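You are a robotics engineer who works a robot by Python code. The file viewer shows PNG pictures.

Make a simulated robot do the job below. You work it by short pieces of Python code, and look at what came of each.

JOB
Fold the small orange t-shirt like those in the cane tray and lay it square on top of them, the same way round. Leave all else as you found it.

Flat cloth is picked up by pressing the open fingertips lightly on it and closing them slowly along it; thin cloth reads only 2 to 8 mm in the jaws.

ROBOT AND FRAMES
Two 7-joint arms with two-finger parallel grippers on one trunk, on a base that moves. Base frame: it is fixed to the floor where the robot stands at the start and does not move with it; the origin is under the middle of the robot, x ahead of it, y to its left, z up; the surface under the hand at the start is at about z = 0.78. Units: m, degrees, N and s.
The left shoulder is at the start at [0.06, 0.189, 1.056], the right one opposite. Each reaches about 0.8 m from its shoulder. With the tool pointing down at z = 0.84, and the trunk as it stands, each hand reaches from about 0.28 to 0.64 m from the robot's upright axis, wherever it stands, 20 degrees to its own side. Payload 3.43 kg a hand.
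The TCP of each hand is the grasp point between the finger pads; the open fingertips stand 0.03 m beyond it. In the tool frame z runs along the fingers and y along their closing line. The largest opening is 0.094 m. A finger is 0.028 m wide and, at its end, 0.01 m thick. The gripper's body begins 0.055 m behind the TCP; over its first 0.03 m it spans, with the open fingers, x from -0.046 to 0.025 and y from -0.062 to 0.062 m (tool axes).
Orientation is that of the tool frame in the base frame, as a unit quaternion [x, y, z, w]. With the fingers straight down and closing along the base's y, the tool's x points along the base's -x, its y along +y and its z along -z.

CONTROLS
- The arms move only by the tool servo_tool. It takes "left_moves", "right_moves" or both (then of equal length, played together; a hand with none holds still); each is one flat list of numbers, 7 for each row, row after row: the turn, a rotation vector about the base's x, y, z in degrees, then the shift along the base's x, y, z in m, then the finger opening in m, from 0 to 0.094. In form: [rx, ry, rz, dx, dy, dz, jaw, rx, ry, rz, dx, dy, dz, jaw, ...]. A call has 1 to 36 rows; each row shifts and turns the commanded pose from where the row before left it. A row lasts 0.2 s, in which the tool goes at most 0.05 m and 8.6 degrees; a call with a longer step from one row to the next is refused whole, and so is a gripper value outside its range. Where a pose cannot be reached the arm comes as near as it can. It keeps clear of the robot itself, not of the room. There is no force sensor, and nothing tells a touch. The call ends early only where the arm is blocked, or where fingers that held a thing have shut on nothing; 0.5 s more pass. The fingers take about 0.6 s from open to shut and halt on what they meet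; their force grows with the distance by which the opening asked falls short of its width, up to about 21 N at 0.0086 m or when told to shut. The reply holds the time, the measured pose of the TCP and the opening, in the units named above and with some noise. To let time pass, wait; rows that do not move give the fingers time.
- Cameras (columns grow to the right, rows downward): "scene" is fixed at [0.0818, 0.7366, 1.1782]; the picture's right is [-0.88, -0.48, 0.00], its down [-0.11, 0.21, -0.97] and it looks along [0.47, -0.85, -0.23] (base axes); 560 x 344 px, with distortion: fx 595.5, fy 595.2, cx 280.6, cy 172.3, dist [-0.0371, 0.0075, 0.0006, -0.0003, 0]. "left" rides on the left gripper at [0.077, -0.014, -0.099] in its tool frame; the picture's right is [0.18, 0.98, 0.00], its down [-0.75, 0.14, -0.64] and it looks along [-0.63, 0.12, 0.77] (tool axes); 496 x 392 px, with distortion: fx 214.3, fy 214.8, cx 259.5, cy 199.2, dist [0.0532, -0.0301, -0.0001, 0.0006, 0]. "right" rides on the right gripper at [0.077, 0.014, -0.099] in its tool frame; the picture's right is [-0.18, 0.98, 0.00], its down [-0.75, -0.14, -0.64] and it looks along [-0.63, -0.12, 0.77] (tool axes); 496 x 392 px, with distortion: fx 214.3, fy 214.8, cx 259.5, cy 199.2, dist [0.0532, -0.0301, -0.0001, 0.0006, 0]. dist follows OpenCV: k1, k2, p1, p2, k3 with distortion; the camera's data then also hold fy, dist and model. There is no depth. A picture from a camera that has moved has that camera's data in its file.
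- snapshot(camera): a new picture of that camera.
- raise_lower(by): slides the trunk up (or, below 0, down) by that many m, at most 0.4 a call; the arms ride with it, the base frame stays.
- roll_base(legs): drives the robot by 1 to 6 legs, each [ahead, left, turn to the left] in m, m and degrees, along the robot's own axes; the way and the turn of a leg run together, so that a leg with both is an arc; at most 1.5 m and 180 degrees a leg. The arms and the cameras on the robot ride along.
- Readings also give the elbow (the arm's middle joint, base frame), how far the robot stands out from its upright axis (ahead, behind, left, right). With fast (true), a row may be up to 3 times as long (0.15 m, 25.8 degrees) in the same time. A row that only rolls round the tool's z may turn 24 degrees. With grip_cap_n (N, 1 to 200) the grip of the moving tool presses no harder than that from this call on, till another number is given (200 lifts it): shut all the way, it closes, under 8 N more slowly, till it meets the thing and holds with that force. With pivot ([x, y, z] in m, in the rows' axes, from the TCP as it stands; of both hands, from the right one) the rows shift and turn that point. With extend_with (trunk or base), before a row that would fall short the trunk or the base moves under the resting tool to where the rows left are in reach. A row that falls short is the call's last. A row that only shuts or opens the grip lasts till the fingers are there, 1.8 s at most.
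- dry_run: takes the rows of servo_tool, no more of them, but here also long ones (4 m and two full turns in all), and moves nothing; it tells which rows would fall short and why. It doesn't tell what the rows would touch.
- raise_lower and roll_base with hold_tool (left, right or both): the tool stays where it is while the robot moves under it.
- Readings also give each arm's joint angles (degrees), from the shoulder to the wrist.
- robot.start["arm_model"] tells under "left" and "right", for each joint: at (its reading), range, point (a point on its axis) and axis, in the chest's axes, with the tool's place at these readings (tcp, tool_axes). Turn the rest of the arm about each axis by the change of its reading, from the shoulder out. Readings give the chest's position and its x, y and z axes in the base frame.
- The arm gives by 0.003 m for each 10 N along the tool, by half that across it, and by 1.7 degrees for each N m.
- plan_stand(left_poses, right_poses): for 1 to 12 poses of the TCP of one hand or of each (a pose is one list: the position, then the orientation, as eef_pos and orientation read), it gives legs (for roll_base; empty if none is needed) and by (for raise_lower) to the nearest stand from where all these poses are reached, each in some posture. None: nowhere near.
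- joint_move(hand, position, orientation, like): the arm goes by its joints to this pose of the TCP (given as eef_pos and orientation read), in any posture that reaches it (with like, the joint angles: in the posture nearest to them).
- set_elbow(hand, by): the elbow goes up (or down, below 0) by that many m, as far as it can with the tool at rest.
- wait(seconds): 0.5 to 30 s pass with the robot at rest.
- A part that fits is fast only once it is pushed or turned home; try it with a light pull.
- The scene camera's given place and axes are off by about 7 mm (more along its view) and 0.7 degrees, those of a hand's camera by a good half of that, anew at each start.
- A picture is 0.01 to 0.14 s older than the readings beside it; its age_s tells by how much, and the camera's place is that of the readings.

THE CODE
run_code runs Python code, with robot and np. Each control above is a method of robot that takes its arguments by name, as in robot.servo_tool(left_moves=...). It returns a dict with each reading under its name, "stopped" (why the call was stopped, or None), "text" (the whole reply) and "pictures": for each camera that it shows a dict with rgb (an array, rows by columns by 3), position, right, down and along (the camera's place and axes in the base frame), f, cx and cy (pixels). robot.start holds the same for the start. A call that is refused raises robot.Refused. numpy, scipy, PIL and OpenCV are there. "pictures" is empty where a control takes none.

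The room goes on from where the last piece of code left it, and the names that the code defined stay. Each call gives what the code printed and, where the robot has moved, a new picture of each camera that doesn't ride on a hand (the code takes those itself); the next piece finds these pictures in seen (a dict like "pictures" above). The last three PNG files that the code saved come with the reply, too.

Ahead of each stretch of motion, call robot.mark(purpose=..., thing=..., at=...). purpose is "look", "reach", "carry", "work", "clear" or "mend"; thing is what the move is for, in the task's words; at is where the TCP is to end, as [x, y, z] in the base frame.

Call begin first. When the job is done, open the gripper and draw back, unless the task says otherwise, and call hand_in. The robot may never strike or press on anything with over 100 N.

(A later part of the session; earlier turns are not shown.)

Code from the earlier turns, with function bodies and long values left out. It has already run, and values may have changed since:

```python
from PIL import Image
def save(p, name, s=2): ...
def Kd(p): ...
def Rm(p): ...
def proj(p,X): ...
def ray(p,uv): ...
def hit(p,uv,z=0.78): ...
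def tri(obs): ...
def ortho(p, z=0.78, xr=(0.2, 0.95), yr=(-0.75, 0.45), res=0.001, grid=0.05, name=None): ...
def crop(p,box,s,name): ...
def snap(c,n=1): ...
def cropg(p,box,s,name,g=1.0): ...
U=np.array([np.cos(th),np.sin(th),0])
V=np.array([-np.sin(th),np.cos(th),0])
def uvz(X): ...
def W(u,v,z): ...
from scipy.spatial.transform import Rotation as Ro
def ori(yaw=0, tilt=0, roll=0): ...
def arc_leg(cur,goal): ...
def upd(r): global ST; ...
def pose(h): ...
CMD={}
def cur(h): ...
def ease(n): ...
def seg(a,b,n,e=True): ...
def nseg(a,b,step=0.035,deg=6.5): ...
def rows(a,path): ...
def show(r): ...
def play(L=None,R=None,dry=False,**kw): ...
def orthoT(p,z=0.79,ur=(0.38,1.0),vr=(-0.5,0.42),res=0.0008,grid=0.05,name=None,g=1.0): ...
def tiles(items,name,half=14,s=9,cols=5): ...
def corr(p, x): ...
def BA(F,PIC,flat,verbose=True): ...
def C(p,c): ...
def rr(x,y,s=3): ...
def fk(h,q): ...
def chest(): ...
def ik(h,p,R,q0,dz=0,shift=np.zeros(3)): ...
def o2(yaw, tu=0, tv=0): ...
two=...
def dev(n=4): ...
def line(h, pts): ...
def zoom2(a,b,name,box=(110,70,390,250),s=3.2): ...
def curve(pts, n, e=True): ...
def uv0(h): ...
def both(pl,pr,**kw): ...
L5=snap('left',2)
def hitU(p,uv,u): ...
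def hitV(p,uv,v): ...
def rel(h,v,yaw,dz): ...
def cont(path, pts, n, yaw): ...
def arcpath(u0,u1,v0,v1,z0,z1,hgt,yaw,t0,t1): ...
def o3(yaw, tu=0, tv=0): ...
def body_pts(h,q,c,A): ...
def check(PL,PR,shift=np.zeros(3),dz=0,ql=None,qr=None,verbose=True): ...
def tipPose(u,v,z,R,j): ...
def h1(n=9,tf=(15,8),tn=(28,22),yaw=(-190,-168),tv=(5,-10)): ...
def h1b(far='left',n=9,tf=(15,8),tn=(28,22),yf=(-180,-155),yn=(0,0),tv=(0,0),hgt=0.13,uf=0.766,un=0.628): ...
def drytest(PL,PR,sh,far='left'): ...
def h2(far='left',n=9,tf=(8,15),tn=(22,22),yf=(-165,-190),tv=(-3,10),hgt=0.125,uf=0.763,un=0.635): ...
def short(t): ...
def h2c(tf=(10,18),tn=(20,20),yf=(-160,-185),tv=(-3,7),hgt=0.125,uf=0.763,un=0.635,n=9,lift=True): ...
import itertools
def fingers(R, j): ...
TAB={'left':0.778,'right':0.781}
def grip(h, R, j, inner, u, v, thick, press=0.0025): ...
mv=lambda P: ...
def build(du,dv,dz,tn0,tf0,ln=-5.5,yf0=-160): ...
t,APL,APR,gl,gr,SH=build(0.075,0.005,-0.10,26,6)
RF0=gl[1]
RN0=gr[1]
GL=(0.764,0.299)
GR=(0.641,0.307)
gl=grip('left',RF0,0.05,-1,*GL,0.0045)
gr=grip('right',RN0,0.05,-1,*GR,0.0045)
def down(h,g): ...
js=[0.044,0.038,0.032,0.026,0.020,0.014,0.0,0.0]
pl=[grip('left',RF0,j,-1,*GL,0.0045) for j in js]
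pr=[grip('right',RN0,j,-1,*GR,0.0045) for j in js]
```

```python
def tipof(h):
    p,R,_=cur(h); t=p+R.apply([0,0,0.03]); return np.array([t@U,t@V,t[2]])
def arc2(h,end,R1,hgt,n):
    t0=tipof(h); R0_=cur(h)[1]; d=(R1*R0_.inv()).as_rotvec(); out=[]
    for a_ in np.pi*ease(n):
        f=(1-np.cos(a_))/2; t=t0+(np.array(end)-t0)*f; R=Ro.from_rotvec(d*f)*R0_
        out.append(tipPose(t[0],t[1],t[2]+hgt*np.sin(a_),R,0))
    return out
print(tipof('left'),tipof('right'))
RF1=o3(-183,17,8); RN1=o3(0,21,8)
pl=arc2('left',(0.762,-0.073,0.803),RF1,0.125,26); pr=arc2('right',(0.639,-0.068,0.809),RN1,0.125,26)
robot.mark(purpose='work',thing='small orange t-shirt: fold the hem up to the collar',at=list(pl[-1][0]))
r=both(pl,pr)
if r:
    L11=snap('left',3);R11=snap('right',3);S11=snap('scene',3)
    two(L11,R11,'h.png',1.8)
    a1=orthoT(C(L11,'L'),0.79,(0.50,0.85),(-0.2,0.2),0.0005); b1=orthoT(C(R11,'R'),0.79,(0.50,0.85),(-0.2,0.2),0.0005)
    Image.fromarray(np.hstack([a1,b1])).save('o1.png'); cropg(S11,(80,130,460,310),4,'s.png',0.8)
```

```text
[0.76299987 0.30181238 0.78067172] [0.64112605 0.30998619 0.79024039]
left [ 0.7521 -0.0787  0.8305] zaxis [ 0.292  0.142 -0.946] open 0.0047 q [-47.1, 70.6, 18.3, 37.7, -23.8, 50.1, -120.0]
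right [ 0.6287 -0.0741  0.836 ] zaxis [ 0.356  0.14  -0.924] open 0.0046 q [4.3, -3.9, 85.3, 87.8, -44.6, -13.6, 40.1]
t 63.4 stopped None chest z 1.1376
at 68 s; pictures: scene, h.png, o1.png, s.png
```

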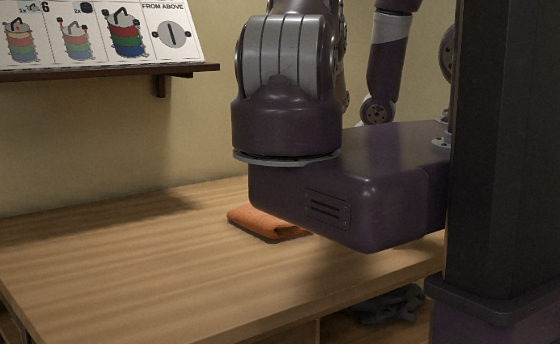

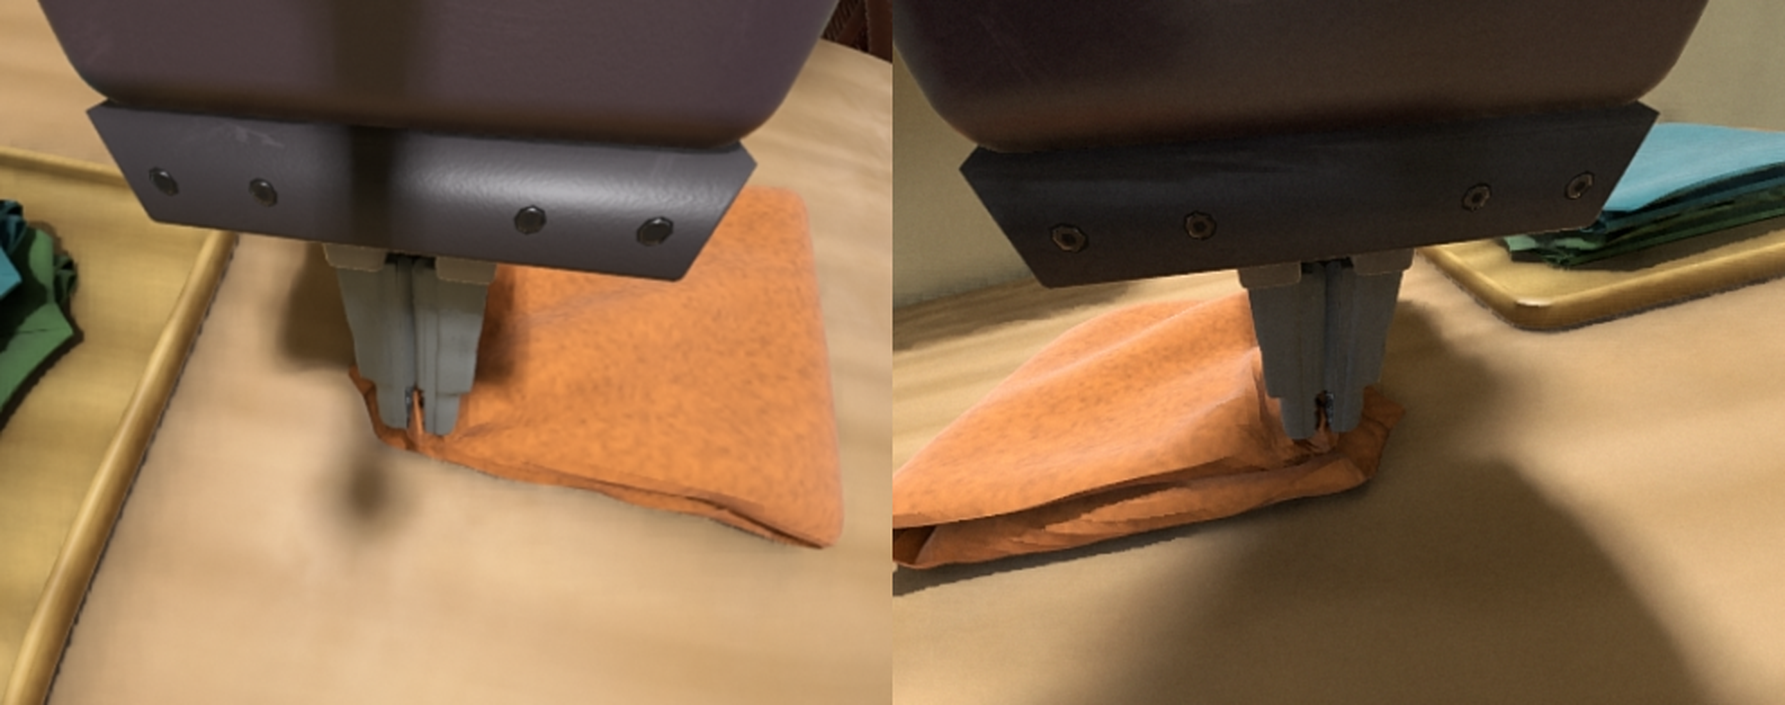

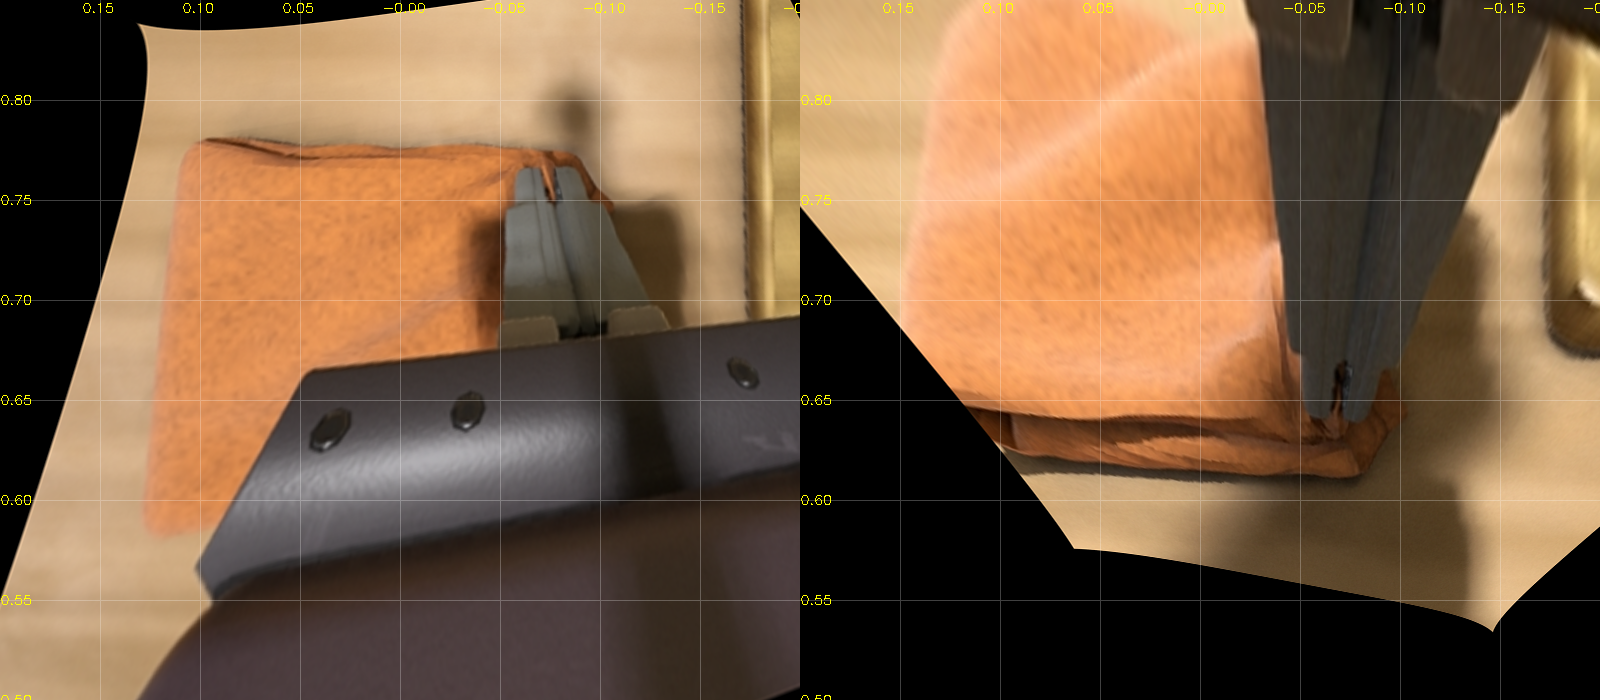

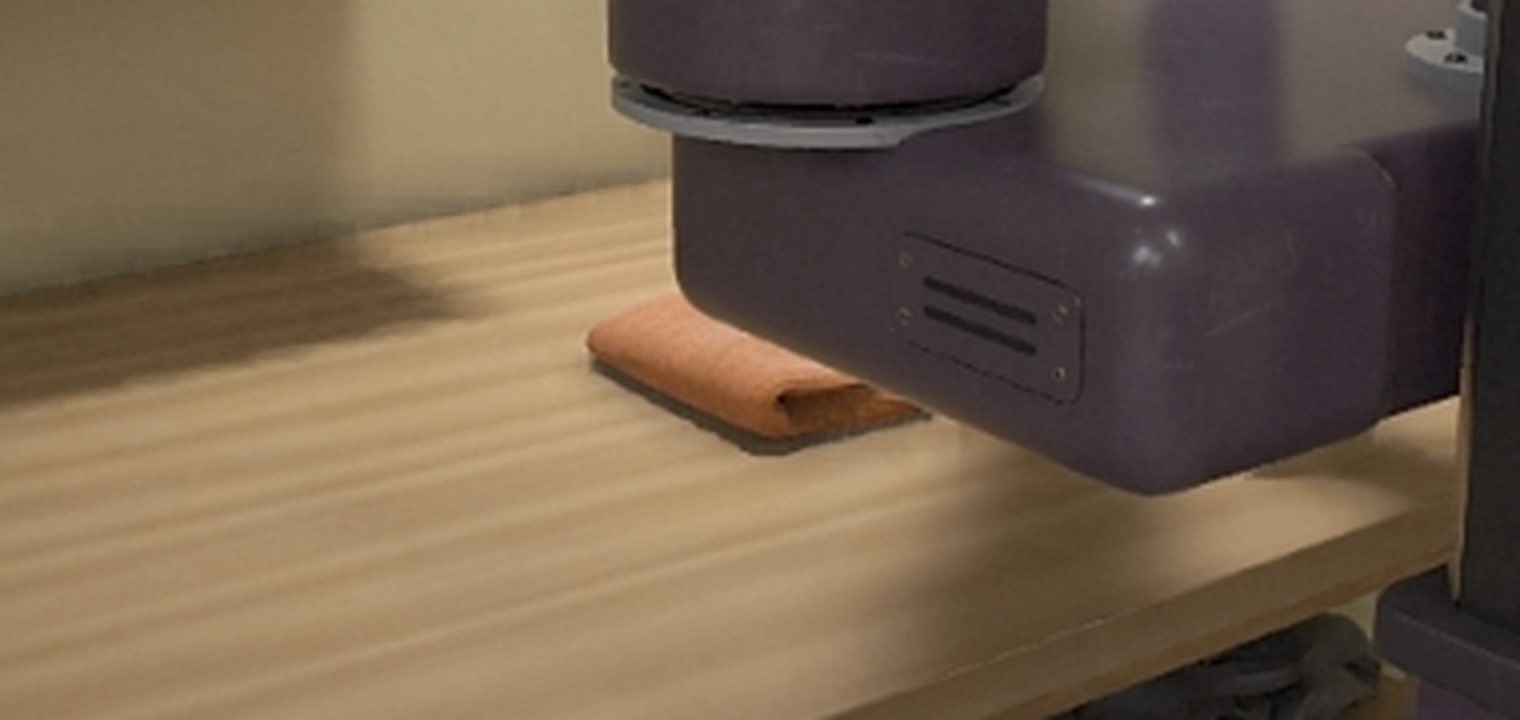

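```python
RF2=o3(-183,20,11); RN2=o3(0,21,11)
GL=(0.762,-0.060); GR=(0.638,-0.058)
TAB['right']=0.782
gl=grip('left',RF2,0.064,1,*GL,0.009); gr=grip('right',RN2,0.064,1,*GR,0.009)
def regrip(h,g):
    a=cur(h); a=(a[0],a[1],0.005); m=(np.r_[g[0][:2],a[0][2]+0.006],g[1],g[2])
    return seg(a,m,4,False)+seg(m,g,3,False)
pl=regrip('left',gl); pr=regrip('right',gr)
print(uvz(gl[0]),uvz(gr[0]))
b0=dev(1)
robot.mark(purpose='reach',thing='folded orange t-shirt (open end, all layers)',at=list(gl[0]))
if both(pl,pr):
    dev(1); L12=snap('left',2);R12=snap('right',2); zoom2(L12,R12,'z.png'); two(L12,R12,'h.png',1.8)
```

```text
[[ 0.752 -0.097  0.815]] [[ 0.63  -0.095  0.819]]
dev mm (u,v,z,sd) {'left': array([-0.9, -0. ,  0.2,  0. ]), 'right': array([-0.5, -2.1,  0.3,  0. ])}
left [ 0.7519 -0.0997  0.8172] zaxis [ 0.338  0.187 -0.922] open 0.0635 q [-49.9, 91.7, -13.2, 45.8, -27.8, 54.3, -115.1]
right [ 0.63   -0.0964  0.8215] zaxis [ 0.355  0.184 -0.916] open 0.0633 q [11.9, 4.9, 80.7, 87.3, -52.4, -18.6, 39.7]
t 74.2 stopped None chest z 1.1372
dev mm (u,v,z,sd) {'left': array([-0.8,  0.1,  2.9,  0. ]), 'right': array([-1.3, -0.6,  3.5,  0. ])}
at 75 s; pictures: scene, z.png, h.png
```

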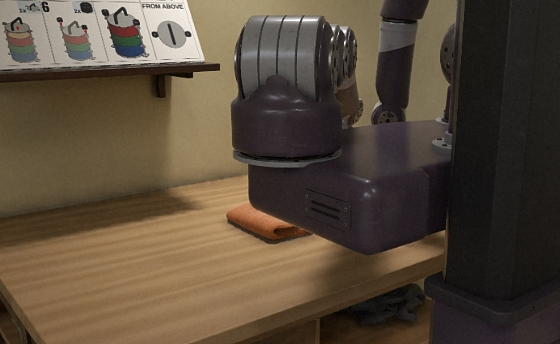

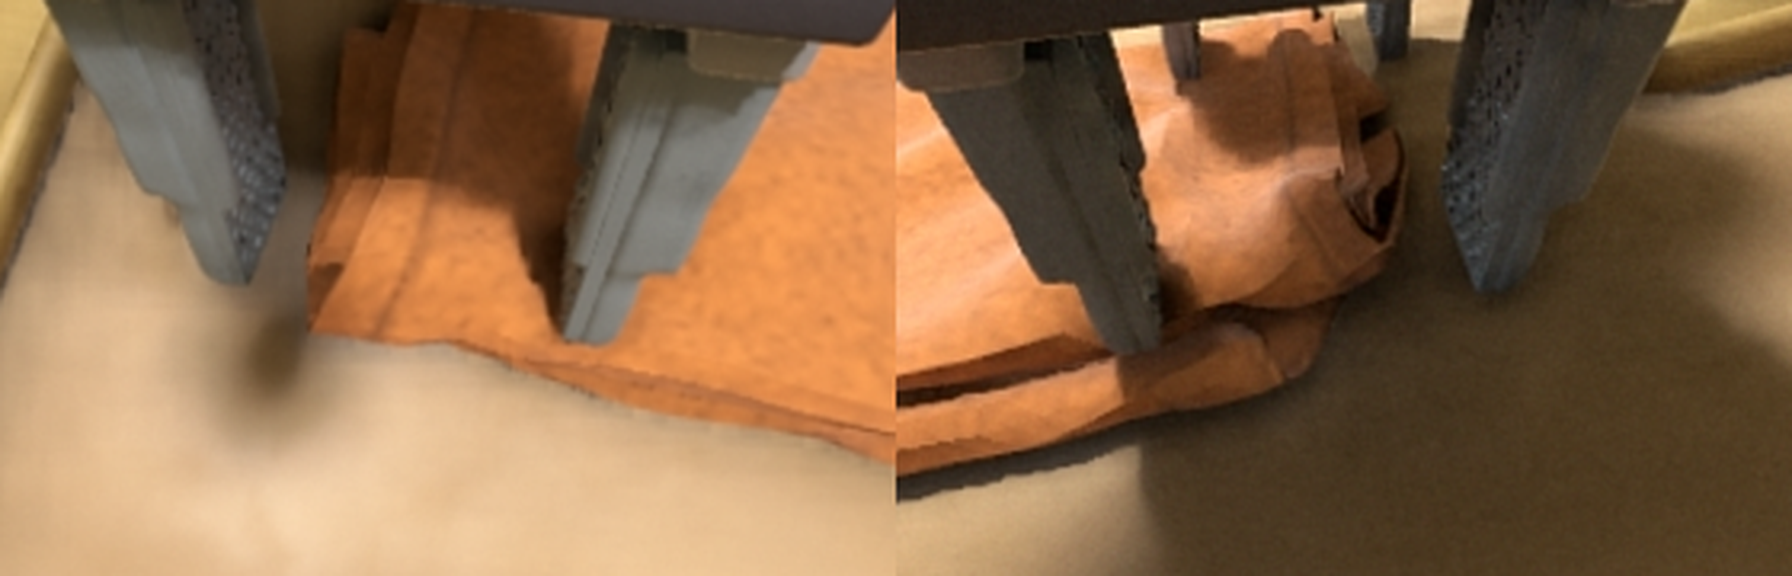

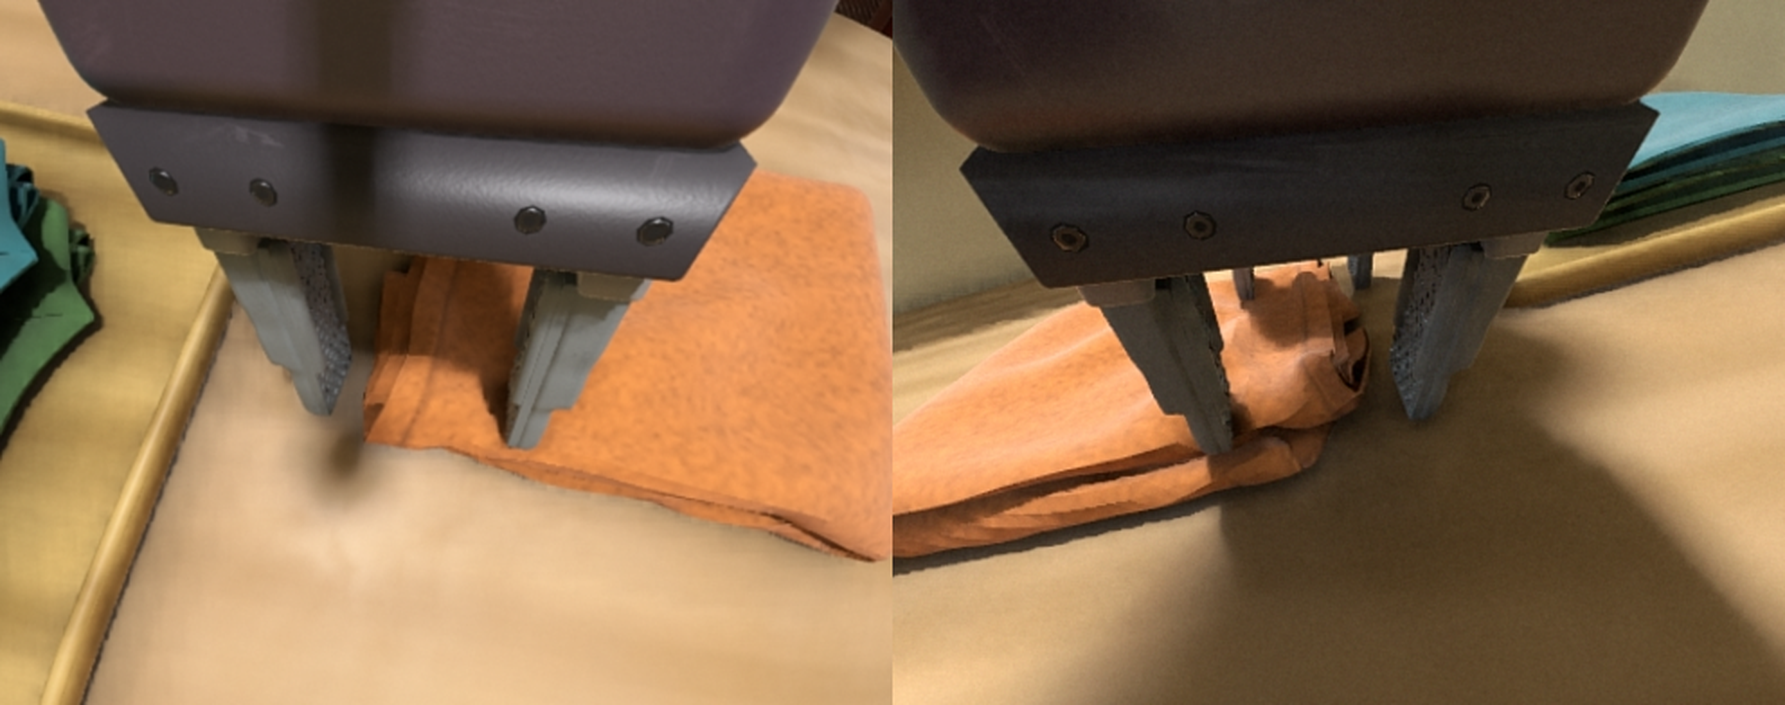

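```python
js=[0.058,0.052,0.046,0.040,0.034,0.028,0.022,0.016,0.0,0.0]
def grip2(h,R,j,u,v):
    p,R,_=grip(h,R,max(j,0.011),1,u,v,0.0085); return (p,R,j)
pl=[grip2('left',RF2,j,*GL) for j in js]; pr=[grip2('right',RN2,j,*GR) for j in js]
if both(pl,pr):
    dev(1); L13=snap('left',2);R13=snap('right',2); zoom2(L13,R13,'z.png'); two(L13,R13,'h.png',1.8)
```

```text
left [ 0.752  -0.0737  0.8155] zaxis [ 0.337  0.192 -0.922] open 0.0078 q [-48.2, 84.8, -10.3, 57.5, -31.0, 47.3, -111.9]
right [ 0.6281 -0.0703  0.8188] zaxis [ 0.352  0.19  -0.917] open 0.0072 q [5.7, 2.4, 84.0, 86.1, -46.2, -17.8, 39.4]
t 76.9 stopped None chest z 1.1368
dev mm (u,v,z,sd) {'left': array([-0.1, -1.2,  1.5,  0. ]), 'right': array([-0.9, -1.3,  0.9,  0. ])}
at 77 s; pictures: scene, z.png, h.png
```

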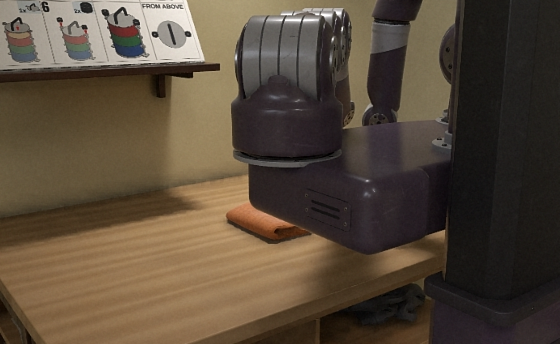

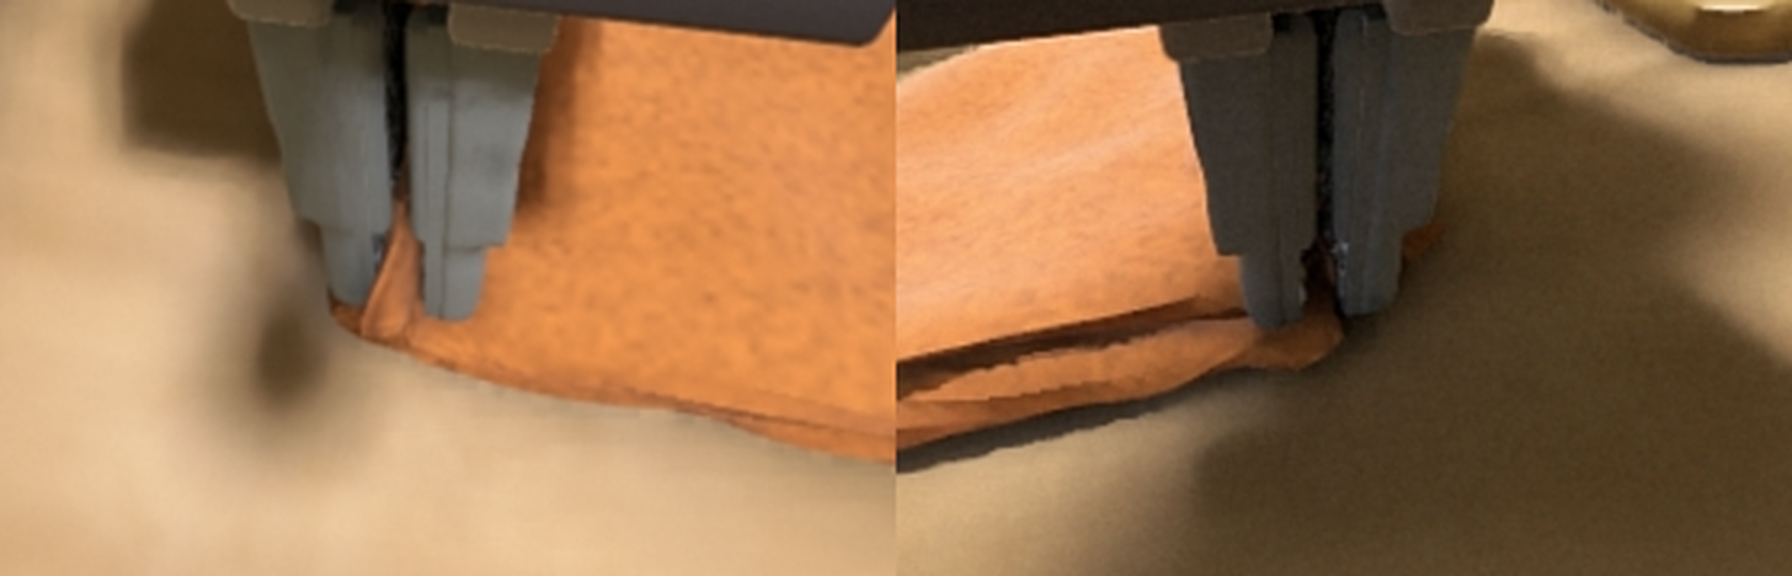

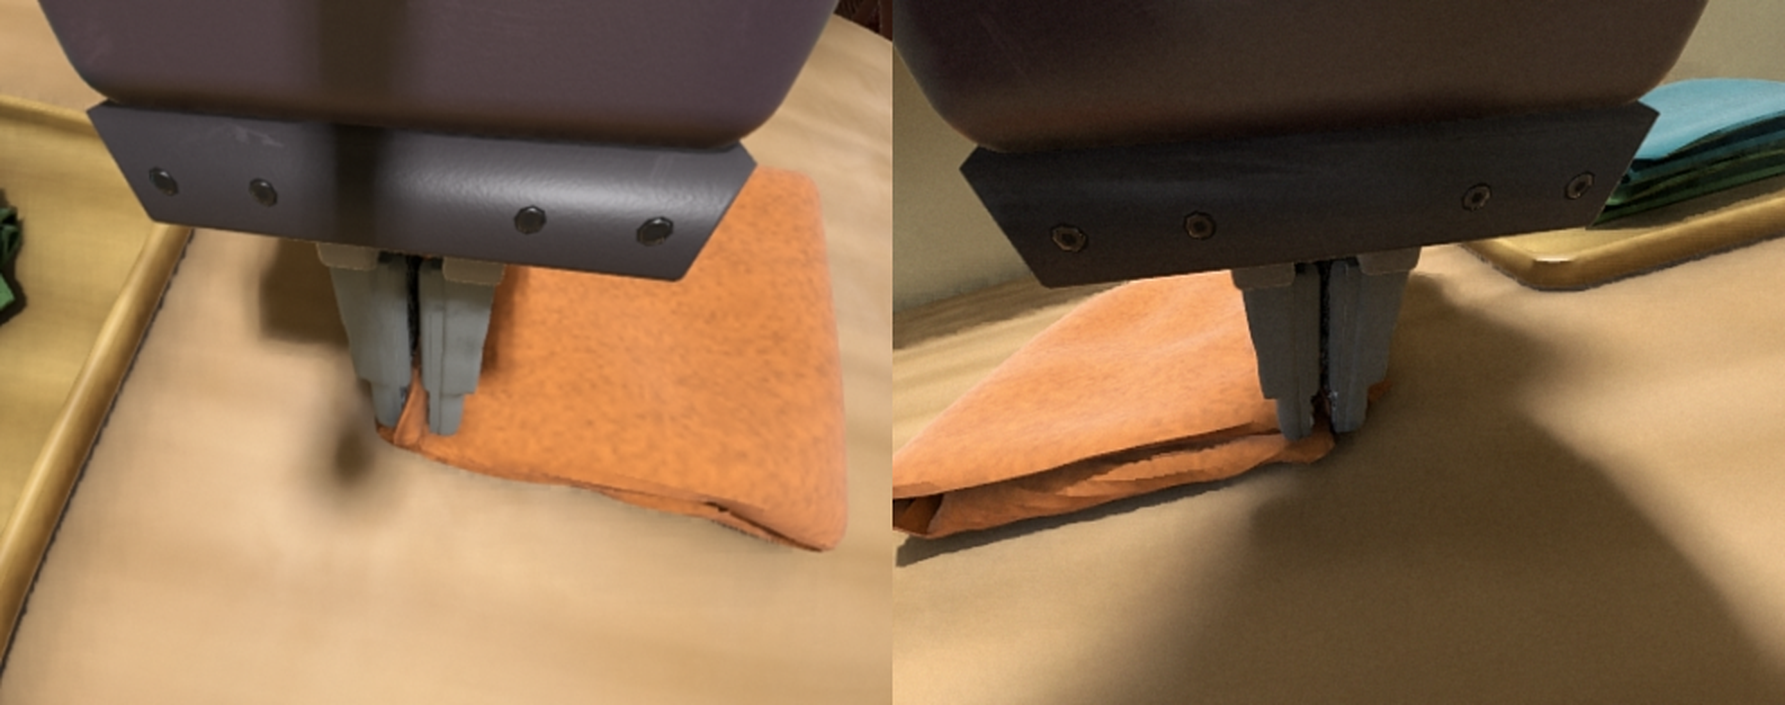

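```python
tl=tipof('left'); tr=tipof('right'); print(tl,tr)
def goto(h,tip,R,n,j=0,e=False):
    return seg(cur(h),tipPose(*tip,R,j),n,e)
pl=goto('left',tl+[0,0.012,0.05],o3(-183,20,8),4); pr=goto('right',tr+[0,0.012,0.05],o3(0,21,8),4)
robot.mark(purpose='carry',thing='folded orange t-shirt onto the stack in the cane tray',at=list(W(0.86,-0.27,0.87)))
if both(pl,pr):
    L14=snap('left',2);R14=snap('right',2); zoom2(L14,R14,'z.png',box=(110,30,390,230)); two(L14,R14,'h.png',1.8)
```

```text
[ 0.76208795 -0.06539155  0.78723492] [ 0.63837609 -0.06339895  0.79167904]
left [ 0.7531 -0.0601  0.8643] zaxis [ 0.337  0.148 -0.93 ] open 0.0072 q [-46.5, 72.9, -8.4, 69.9, -31.0, 42.0, -112.4]
right [ 0.6289 -0.0573  0.8686] zaxis [ 0.355  0.147 -0.923] open 0.007 q [0.5, -6.4, 76.7, 97.4, -44.4, -12.0, 43.5]
t 78.2 stopped None chest z 1.1368
at 78 s; pictures: scene, z.png, h.png
```

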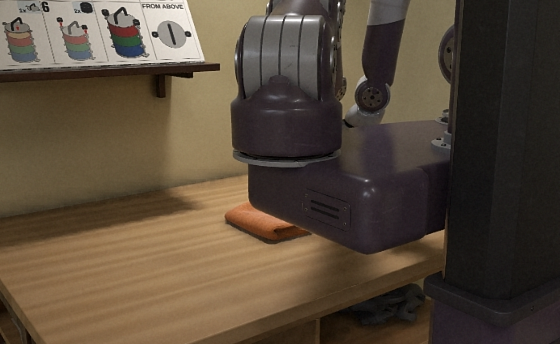

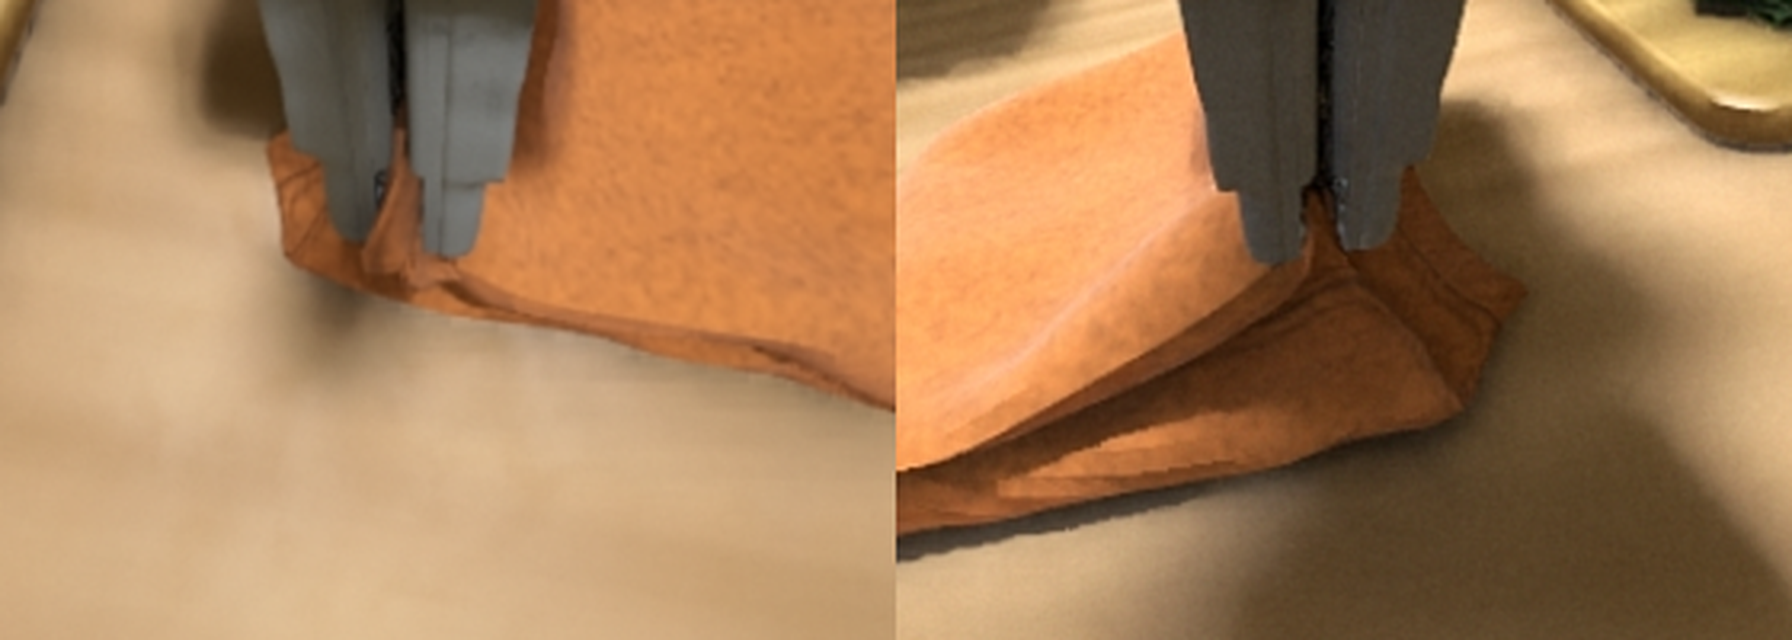

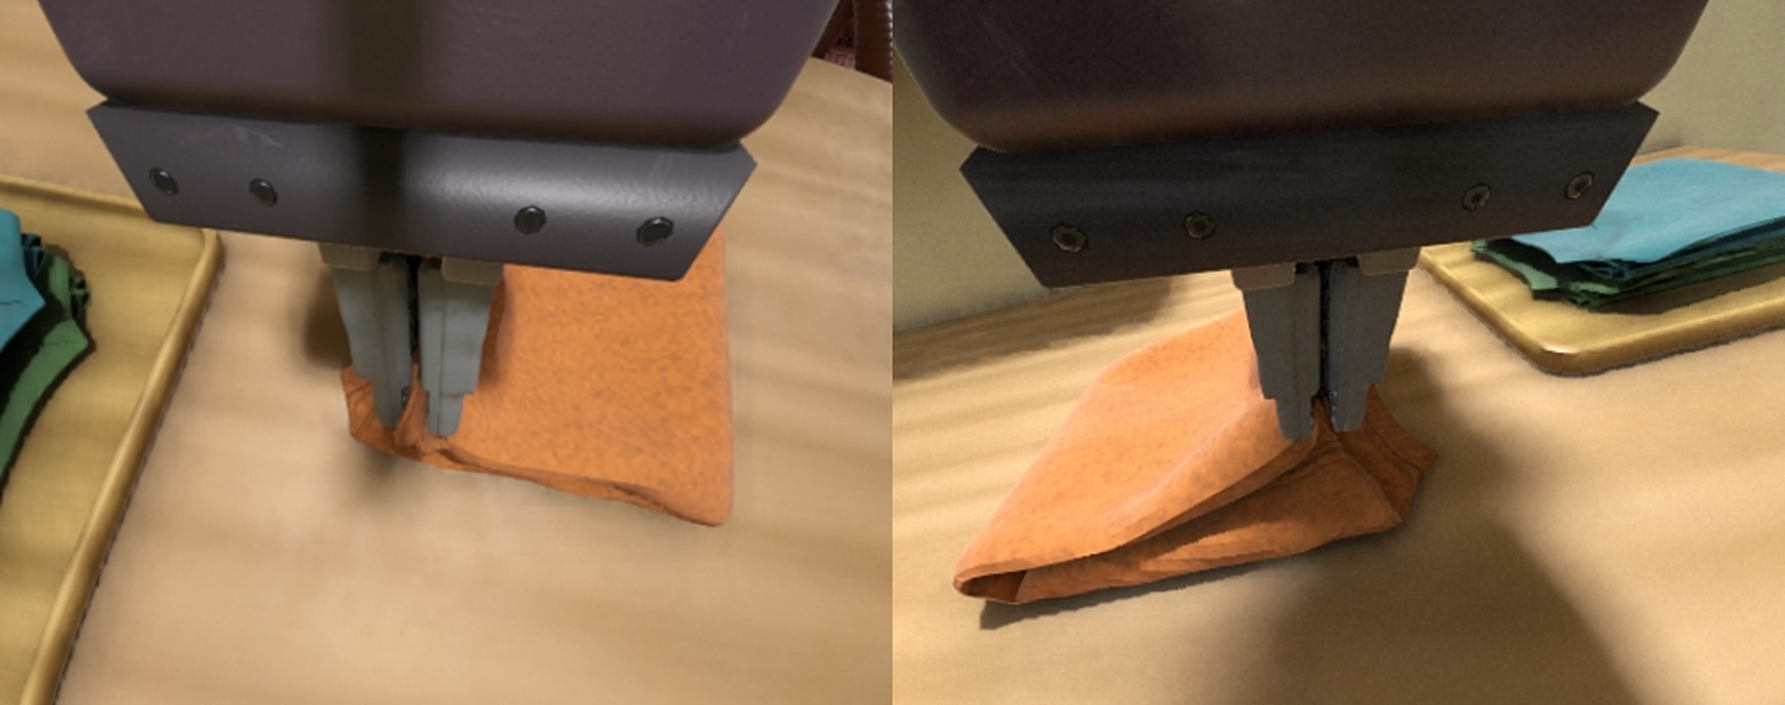

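```python
def gripv(h,yaw,tu,j,u,v,hin=0.0105,lmax=18,press=0.003):
    # lean so that the outer finger stays on the table and the inner one stays hin above it
    best=None
    for l in np.arange(0,lmax+0.01,0.25):
        R=o3(yaw,tu,l); f=fingers(R,max(j,0.012))
        if f[1][0]-f[-1][0]>=hin: break
    f=fingers(R,max(j,0.012)); p=W(u,v,0)-f[1][1]
    p[2]=max(TAB[h]-f[-1][0],TAB[h]+0.007-f[1][0])-press
    return (p,R,j)
def whole(yf=-172,tf=6,tn=21,tf2=22,tn2=30,lend=-20):
    PF=[];PN=[]
    for j in (0.074,0.045,0.012):
        PF.append(gripv('left',yf,tf,j,0.762,-0.05)); PN.append(gripv('right',0,tn,j,0.646,-0.05))
    for du,v,z,s,l in [(0,-0.04,0.87,0,12),(0.005,-0.05,0.95,0.1,5),(0.03,-0.13,1.01,0.3,0),(0.08,-0.27,1.03,0.7,0),(0.105,-0.38,1.025,1,0),(0.11,-0.425,1.0,1,0),(0.11,-0.38,0.96,1,-3),(0.11,-0.32,0.91,0.9,lend/2),(0.11,-0.275,0.85,0.8,lend),(0.11,-0.23,0.89,0.8,lend)]:
        PF.append(tipPose(0.762+du,v,z,o3(yf+(-180-yf)*s,tf+(tf2-tf)*s,l),0.01)); PN.append(tipPose(0.646+du,v,z,o3(0,tn+(tn2-tn)*s,l),0.01))
    return PF,PN
def dry2(PF,PN,sh):
    mv=lambda P:[(p-sh,R,j) for p,R,j in P]
    a=cur('left');b=cur('right')
    pl=seg(a,(a[0]-sh,a[1],0),3,False)+mv(PF); pr=seg(b,(b[0]-sh,b[1],0),3,False)+mv(PN)
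    return robot.dry_run(left_moves=rows(a,pl),right_moves=rows(b,pr))['text']
for du,dv,dz in itertools.product((0.03,),(-0.27,-0.32,-0.37),(0,0.04,0.08)):
    print(du,dv,dz,short(dry2(*whole(),W(du,dv,dz))))
```

```text
0.03 -0.27 0 left hand would fall short: row 11, 12, 13 (row 11: joint 6 at its end (1 is at the shoulder); short by 0.085 m and 4.0 degrees) | right hand would fall short: row 11, 12, 13 (row 11: joint 4, 5 at its end (1 is at the shoulder); short by 0.029 m and 1.0 degrees; the last pose is in reach with the trunk moved by -0.2 m)
0.03 -0.27 0.04 left hand would fall short: row 11, 12, 13 (row 11: joint 6 at its end (1 is at the shoulder); short by 0.045 m and 2.0 degrees)
0.03 -0.27 0.08 left hand would fall short: row 11, 12, 13, 16 (row 11: joint 6 at its end (1 is at the shoulder); short by 0.021 m and 1.0 degrees)
0.03 -0.32 0 left hand would fall short: row 11, 12, 16 (row 11: joint 6 at its end (1 is at the shoulder); short by 0.019 m and 1.0 degrees) | right hand would fall short: row 16 (row 16: the arm would meet the other arm; short by 0.04 m and 0.0 degrees; the last pose is in reach with the trunk moved by -0.15 m)
0.03 -0.32 0.04 left hand would fall short: row 12, 15, 16 (row 12: joint 6 at its end (1 is at the shoulder); short by 0.034 m and 0.0 degrees) | right hand would fall short: row 16 (row 16: the arm would meet the other arm; short by 0.02 m and 0.0 degrees; the last pose is in reach with the trunk moved by 0.15 m)
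0.03 -0.32 0.08 left hand would fall short: row 12, 15, 16 (row 12: joint 6 at its end (1 is at the shoulder); short by 0.013 m and 0.0 degrees) | right hand would fall short: row 16 (row 16: the arm would meet the other arm; short by 0.04 m and 0.0 degrees; the last pose is in reach with the trunk moved by 0.1 m)
0.03 -0.37 0 left hand would fall short: row 4, 15, 16 (row 4: the arm would meet the other arm; short by 0.025 m and 7.0 degrees) | right hand would fall short: row 16 (row 16: the arm would meet the other arm; short by 0.058 m and 0.0 degrees; the last pose is in reach with the trunk moved by -0.1 m)
0.03 -0.37 0.04 left hand would fall short: row 4, 15, 16 (row 4: the arm would meet the other arm; short by 0.048 m and 12.0 degrees) | right hand would fall short: row 16 (row 16: the arm would meet the other arm; short by 0.05 m and 0.0 degrees; the last pose is in reach with the trunk moved by -0.15 m)
0.03 -0.37 0.08 left hand would fall short: row 4, 15, 16 (row 4: the arm would meet the other arm; short by 0.06 m and 15.0 degrees) | right hand would fall short: row 16 (row 16: the arm would meet the other arm; short by 0.058 m and 0.0 degrees; the last pose is in reach with the trunk moved by -0.15 m)
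at 78 s; pictures: scene
```

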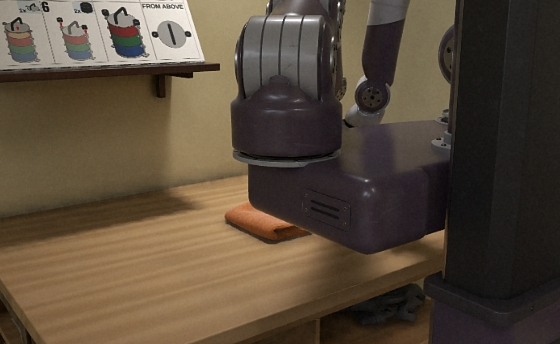

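```python
for dv,dz,tf2,tn2,le in itertools.product((-0.30,-0.33),(0,0.04),(28,33),(36,42),(-12,)):
    print(dv,dz,tf2,tn2,short(dry2(*whole(tf2=tf2,tn2=tn2,lend=le),W(0.03,dv,dz)))[:230])
```

```text
-0.3 0 28 36 left hand would fall short: row 12 (row 12: joint 6 at its end (1 is at the shoulder); short by 0.035 m and 0.0 degrees) | right hand would fall short: row 15 (row 15: the arm would meet the other arm; short by 0.004 m and 0.0 deg
-0.3 0 28 42 left hand would fall short: row 12 (row 12: joint 6 at its end (1 is at the shoulder); short by 0.035 m and 0.0 degrees)
-0.3 0 33 36 right hand would fall short: row 15 (row 15: the arm would meet the other arm; short by 0.014 m and 1.0 degrees; the last pose is in reach with the trunk moved by 0.25 m)
-0.3 0 33 42 every row is in reach
-0.3 0.04 28 36 left hand would fall short: row 12 (row 12: joint 6 at its end (1 is at the shoulder); short by 0.01 m and 0.0 degrees)
-0.3 0.04 28 42 left hand would fall short: row 12 (row 12: joint 6 at its end (1 is at the shoulder); short by 0.01 m and 0.0 degrees)
-0.3 0.04 33 36 left hand would fall short: row 15 (row 15: the arm would meet the other arm; short by 0.011 m and 1.0 degrees)
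-0.3 0.04 33 42 every row is in reach
-0.33 0 28 36 left hand would fall short: row 15 (row 15: the arm would meet the other arm; short by 0.011 m and 1.0 degrees)
-0.33 0 28 42 every row is in reach
-0.33 0 33 36 left hand would fall short: row 15 (row 15: the arm would meet the other arm; short by 0.011 m and 1.0 degrees)
-0.33 0 33 42 every row is in reach
-0.33 0.04 28 36 right hand would fall short: row 15 (row 15: the arm would meet the other arm; short by 0.01 m and 1.0 degrees; the last pose is in reach with the trunk moved by 0.2 m)
-0.33 0.04 28 42 every row is in reach
-0.33 0.04 33 36 right hand would fall short: row 15 (row 15: the arm would meet the other arm; short by 0.017 m and 1.0 degrees; the last pose is in reach with the trunk moved by 0.2 m)
-0.33 0.04 33 42 left hand would fall short: row 15 (row 15: the arm would meet the other arm; short by 0.059 m and 5.0 degrees)
at 78 s; pictures: scene
```

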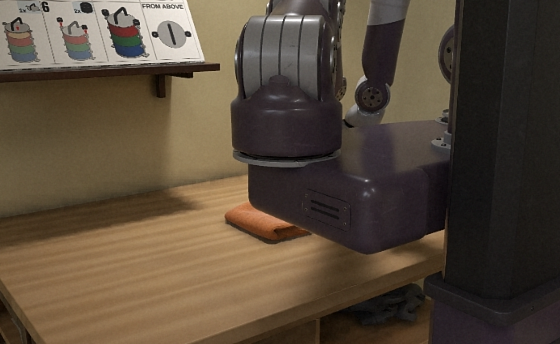

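```python
def part1(yf=-175,tf=7,tn=21):
    PF=[];PN=[]
    for j in (0.074,0.045,0.012):
        PF.append(gripv('left',yf,tf,j,0.762,-0.05)); PN.append(gripv('right',0,tn,j,0.646,-0.05))
    for v,z,l in [(-0.04,0.87,12),(-0.04,0.94,5)]:
        PF.append(tipPose(0.762,v,z,o3(yf,tf,l),0.01)); PN.append(tipPose(0.646,v,z,o3(0,tn,l),0.01))
    return PF,PN
def part2(yf=-175,tf=15,tn=28,le=-15):
    PF=[];PN=[]
    for v,z,l,e in [(-0.33,1.025,0,0),(-0.42,1.015,0,5),(-0.425,0.995,0,5),(-0.38,0.96,-3,3),(-0.32,0.91,le/2,0),(-0.275,0.85,le,0),(-0.23,0.88,le,0)]:
        PF.append(tipPose(0.87,v,z,o3(yf,tf+e,l),0.01)); PN.append(tipPose(0.756,v,z,o3(0,tn+e,l),0.01))
    return PF,PN
for dv in (-0.18,-0.23):
    print(dv,short(dry2(*part1(),W(0.03,dv,0))))
for dv,dz,tf,tn in itertools.product((-0.42,-0.46),(0.05,0.09),(12,17),(26,31)):
    A_,B_=part1(); C_,D_=part2(tf=tf,tn=tn); s2=W(0,dv+0.22,dz)
    print(dv,dz,tf,tn,short(dry2(A_+[(p-s2,R,j) for p,R,j in C_],B_+[(p-s2,R,j) for p,R,j in D_],W(0.03,-0.22,0)))[:200])
```

```text
-0.18 every row is in reach
-0.23 every row is in reach
-0.42 0.05 12 26 left hand would fall short: row 14, 15 (row 14: joint 4, 7 at its end (1 is at the shoulder); short by 0.016 m and 2.0 degrees) | right hand would fall short: row 14, 15 (row 14: the arm would meet th
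-0.42 0.05 12 31 left hand would fall short: row 14, 15 (row 14: joint 4, 7 at its end (1 is at the shoulder); short by 0.016 m and 2.0 degrees) | right hand would fall short: row 14, 15 (row 14: the arm would meet th
-0.42 0.05 17 26 left hand would fall short: row 14, 15 (row 14: the arm would meet the other arm; short by 0.032 m and 3.0 degrees) | right hand would fall short: row 14 (row 14: the arm would meet the other arm; sho
-0.42 0.05 17 31 left hand would fall short: row 14, 15 (row 14: the arm would meet the other arm; short by 0.021 m and 2.0 degrees) | right hand would fall short: row 14 (row 14: the arm would meet the other arm; sho
-0.42 0.09 12 26 left hand would fall short: row 14, 15 (row 14: the arm would meet the other arm; short by 0.021 m and 2.0 degrees) | right hand would fall short: row 14 (row 14: the arm would meet the other arm; sho
-0.42 0.09 12 31 left hand would fall short: row 14, 15 (row 14: joint 4, 7 at its end (1 is at the shoulder); short by 0.02 m and 2.0 degrees) | right hand would fall short: row 15 (row 15: the arm would meet the oth
-0.42 0.09 17 26 left hand would fall short: row 14, 15 (row 14: joint 4, 7 at its end (1 is at the shoulder); short by 0.021 m and 3.0 degrees)
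-0.42 0.09 17 31 left hand would fall short: row 14, 15 (row 14: joint 4, 7 at its end (1 is at the shoulder); short by 0.021 m and 3.0 degrees) | right hand would fall short: row 13, 15 (row 13: the arm would meet th
-0.46 0.05 12 26 left hand would fall short: row 14, 15 (row 14: joint 7 at its end (1 is at the shoulder); short by 0.066 m and 7.0 degrees) | right hand would fall short: row 14, 15 (row 14: the arm would meet the o
-0.46 0.05 12 31 left hand would fall short: row 14, 15 (row 14: joint 7 at its end (1 is at the shoulder); short by 0.066 m and 7.0 degrees) | right hand would fall short: row 14, 15 (row 14: the arm would meet the o
-0.46 0.05 17 26 left hand would fall short: row 14, 15 (row 14: the arm would meet the other arm; short by 0.048 m and 5.0 degrees) | right hand would fall short: row 14 (row 14: the arm would meet the other arm; sho
-0.46 0.05 17 31 left hand would fall short: row 14, 15 (row 14: joint 4, 7 at its end (1 is at the shoulder); short by 0.04 m and 4.0 degrees) | right hand would fall short: row 14 (row 14: the arm would meet the oth
-0.46 0.09 12 26 left hand would fall short: row 14, 15 (row 14: joint 4, 7 at its end (1 is at the shoulder); short by 0.04 m and 4.0 degrees) | right hand would fall short: row 14 (row 14: the arm would meet the oth
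-0.46 0.09 12 31 left hand would fall short: row 14, 15 (row 14: the arm would meet the other arm; short by 0.051 m and 5.0 degrees) | right hand would fall short: row 13 (row 13: the arm would meet the other arm; sho
-0.46 0.09 17 26 left hand would fall short: row 14, 15 (row 14: the arm would meet the other arm; short by 0.052 m and 5.0 degrees) | right hand would fall short: row 13 (row 13: the arm would meet the other arm; sho
-0.46 0.09 17 31 left hand would fall short: row 14, 15 (row 14: joint 4, 7 at its end (1 is at the shoulder); short by 0.045 m and 5.0 degrees) | right hand would fall short: row 13, 15 (row 13: the arm would meet th
at 78 s; pictures: scene
```

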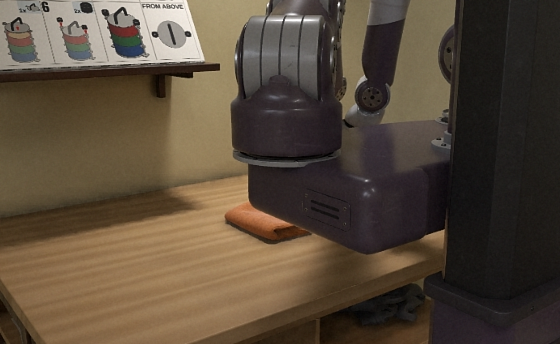

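```python
robot.mark(purpose='mend',thing='folded orange t-shirt: set back and regrip so the collar layer comes along',at=list(W(0.758,-0.085,0.815)))
r=upd(robot.roll_base(legs=[[0.03,-0.20,0.0]],hold_tool='both')); show(r); print(r['robot x, y, heading'],uvz(np.array(list(r['robot x, y, heading'][:2])+[0])))
for h in ('left','right'): CMD[h]=(pose(h)[0],pose(h)[1],0.0)
if not r['stopped']:
    YF=-177; TF=8; TN=21
    pl=goto('left',tl+[0,-0.001,0.012],o3(-181,14,9),4); pr=goto('right',tr+[0,-0.001,0.011],o3(0,21,9),4)
    GL=(0.762,-0.049); GR=(0.645,-0.048)
    gl=gripv('left',YF,TF,0.076,*GL); gr=gripv('right',0,TN,0.076,*GR)
    for P_,g in ((pl,gl),(pr,gr)):
        a_=P_[-1]; P_+=seg((a_[0],a_[1],0.008),(g[0]+np.array([0,0,0.022]),g[1],g[2]),5,False)
    if both(pl,pr):
        b0=dev(1); L15=snap('left',3);R15=snap('right',3); zoom2(L15,R15,'z.png',box=(110,30,390,230)); two(L15,R15,'h.png',1.8)
        a1=orthoT(C(L15,'L'),0.79,(0.55,0.85),(-0.2,0.2),0.0005); b1=orthoT(C(R15,'R'),0.79,(0.55,0.85),(-0.2,0.2),0.0005)
        Image.fromarray(np.hstack([a1,b1])).save('o1.png')
```

```text
left [ 0.7532 -0.0595  0.8644] zaxis [ 0.338  0.146 -0.93 ] open 0.0072 q [-42.2, 62.7, -2.9, 85.8, -40.0, 31.3, -105.4]
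right [ 0.6286 -0.0563  0.869 ] zaxis [ 0.355  0.147 -0.923] open 0.007 q [-15.0, -15.3, 87.1, 90.9, -29.1, -5.8, 43.2]
t 80.4 stopped None chest z 1.1368
[0.2632, -0.0729, -23.7] [[0.27 0.04 0.  ]]
left [ 0.7606 -0.0893  0.834 ] zaxis [ 0.133  0.135 -0.982] open 0.0756 q [-40.8, 76.4, -7.5, 65.6, -15.3, 45.6, -125.0]
right [ 0.6362 -0.0895  0.839 ] zaxis [ 0.351  0.137 -0.926] open 0.0762 q [-7.3, -3.3, 83.9, 89.2, -23.7, -12.6, 30.4]
t 83.2 stopped None chest z 1.1394
dev mm (u,v,z,sd) {'left': array([0.6, 3.5, 0.5, 0. ]), 'right': array([-0.9, -0. ,  1.5,  0. ])}
at 83 s; pictures: scene, z.png, h.png, o1.png
```

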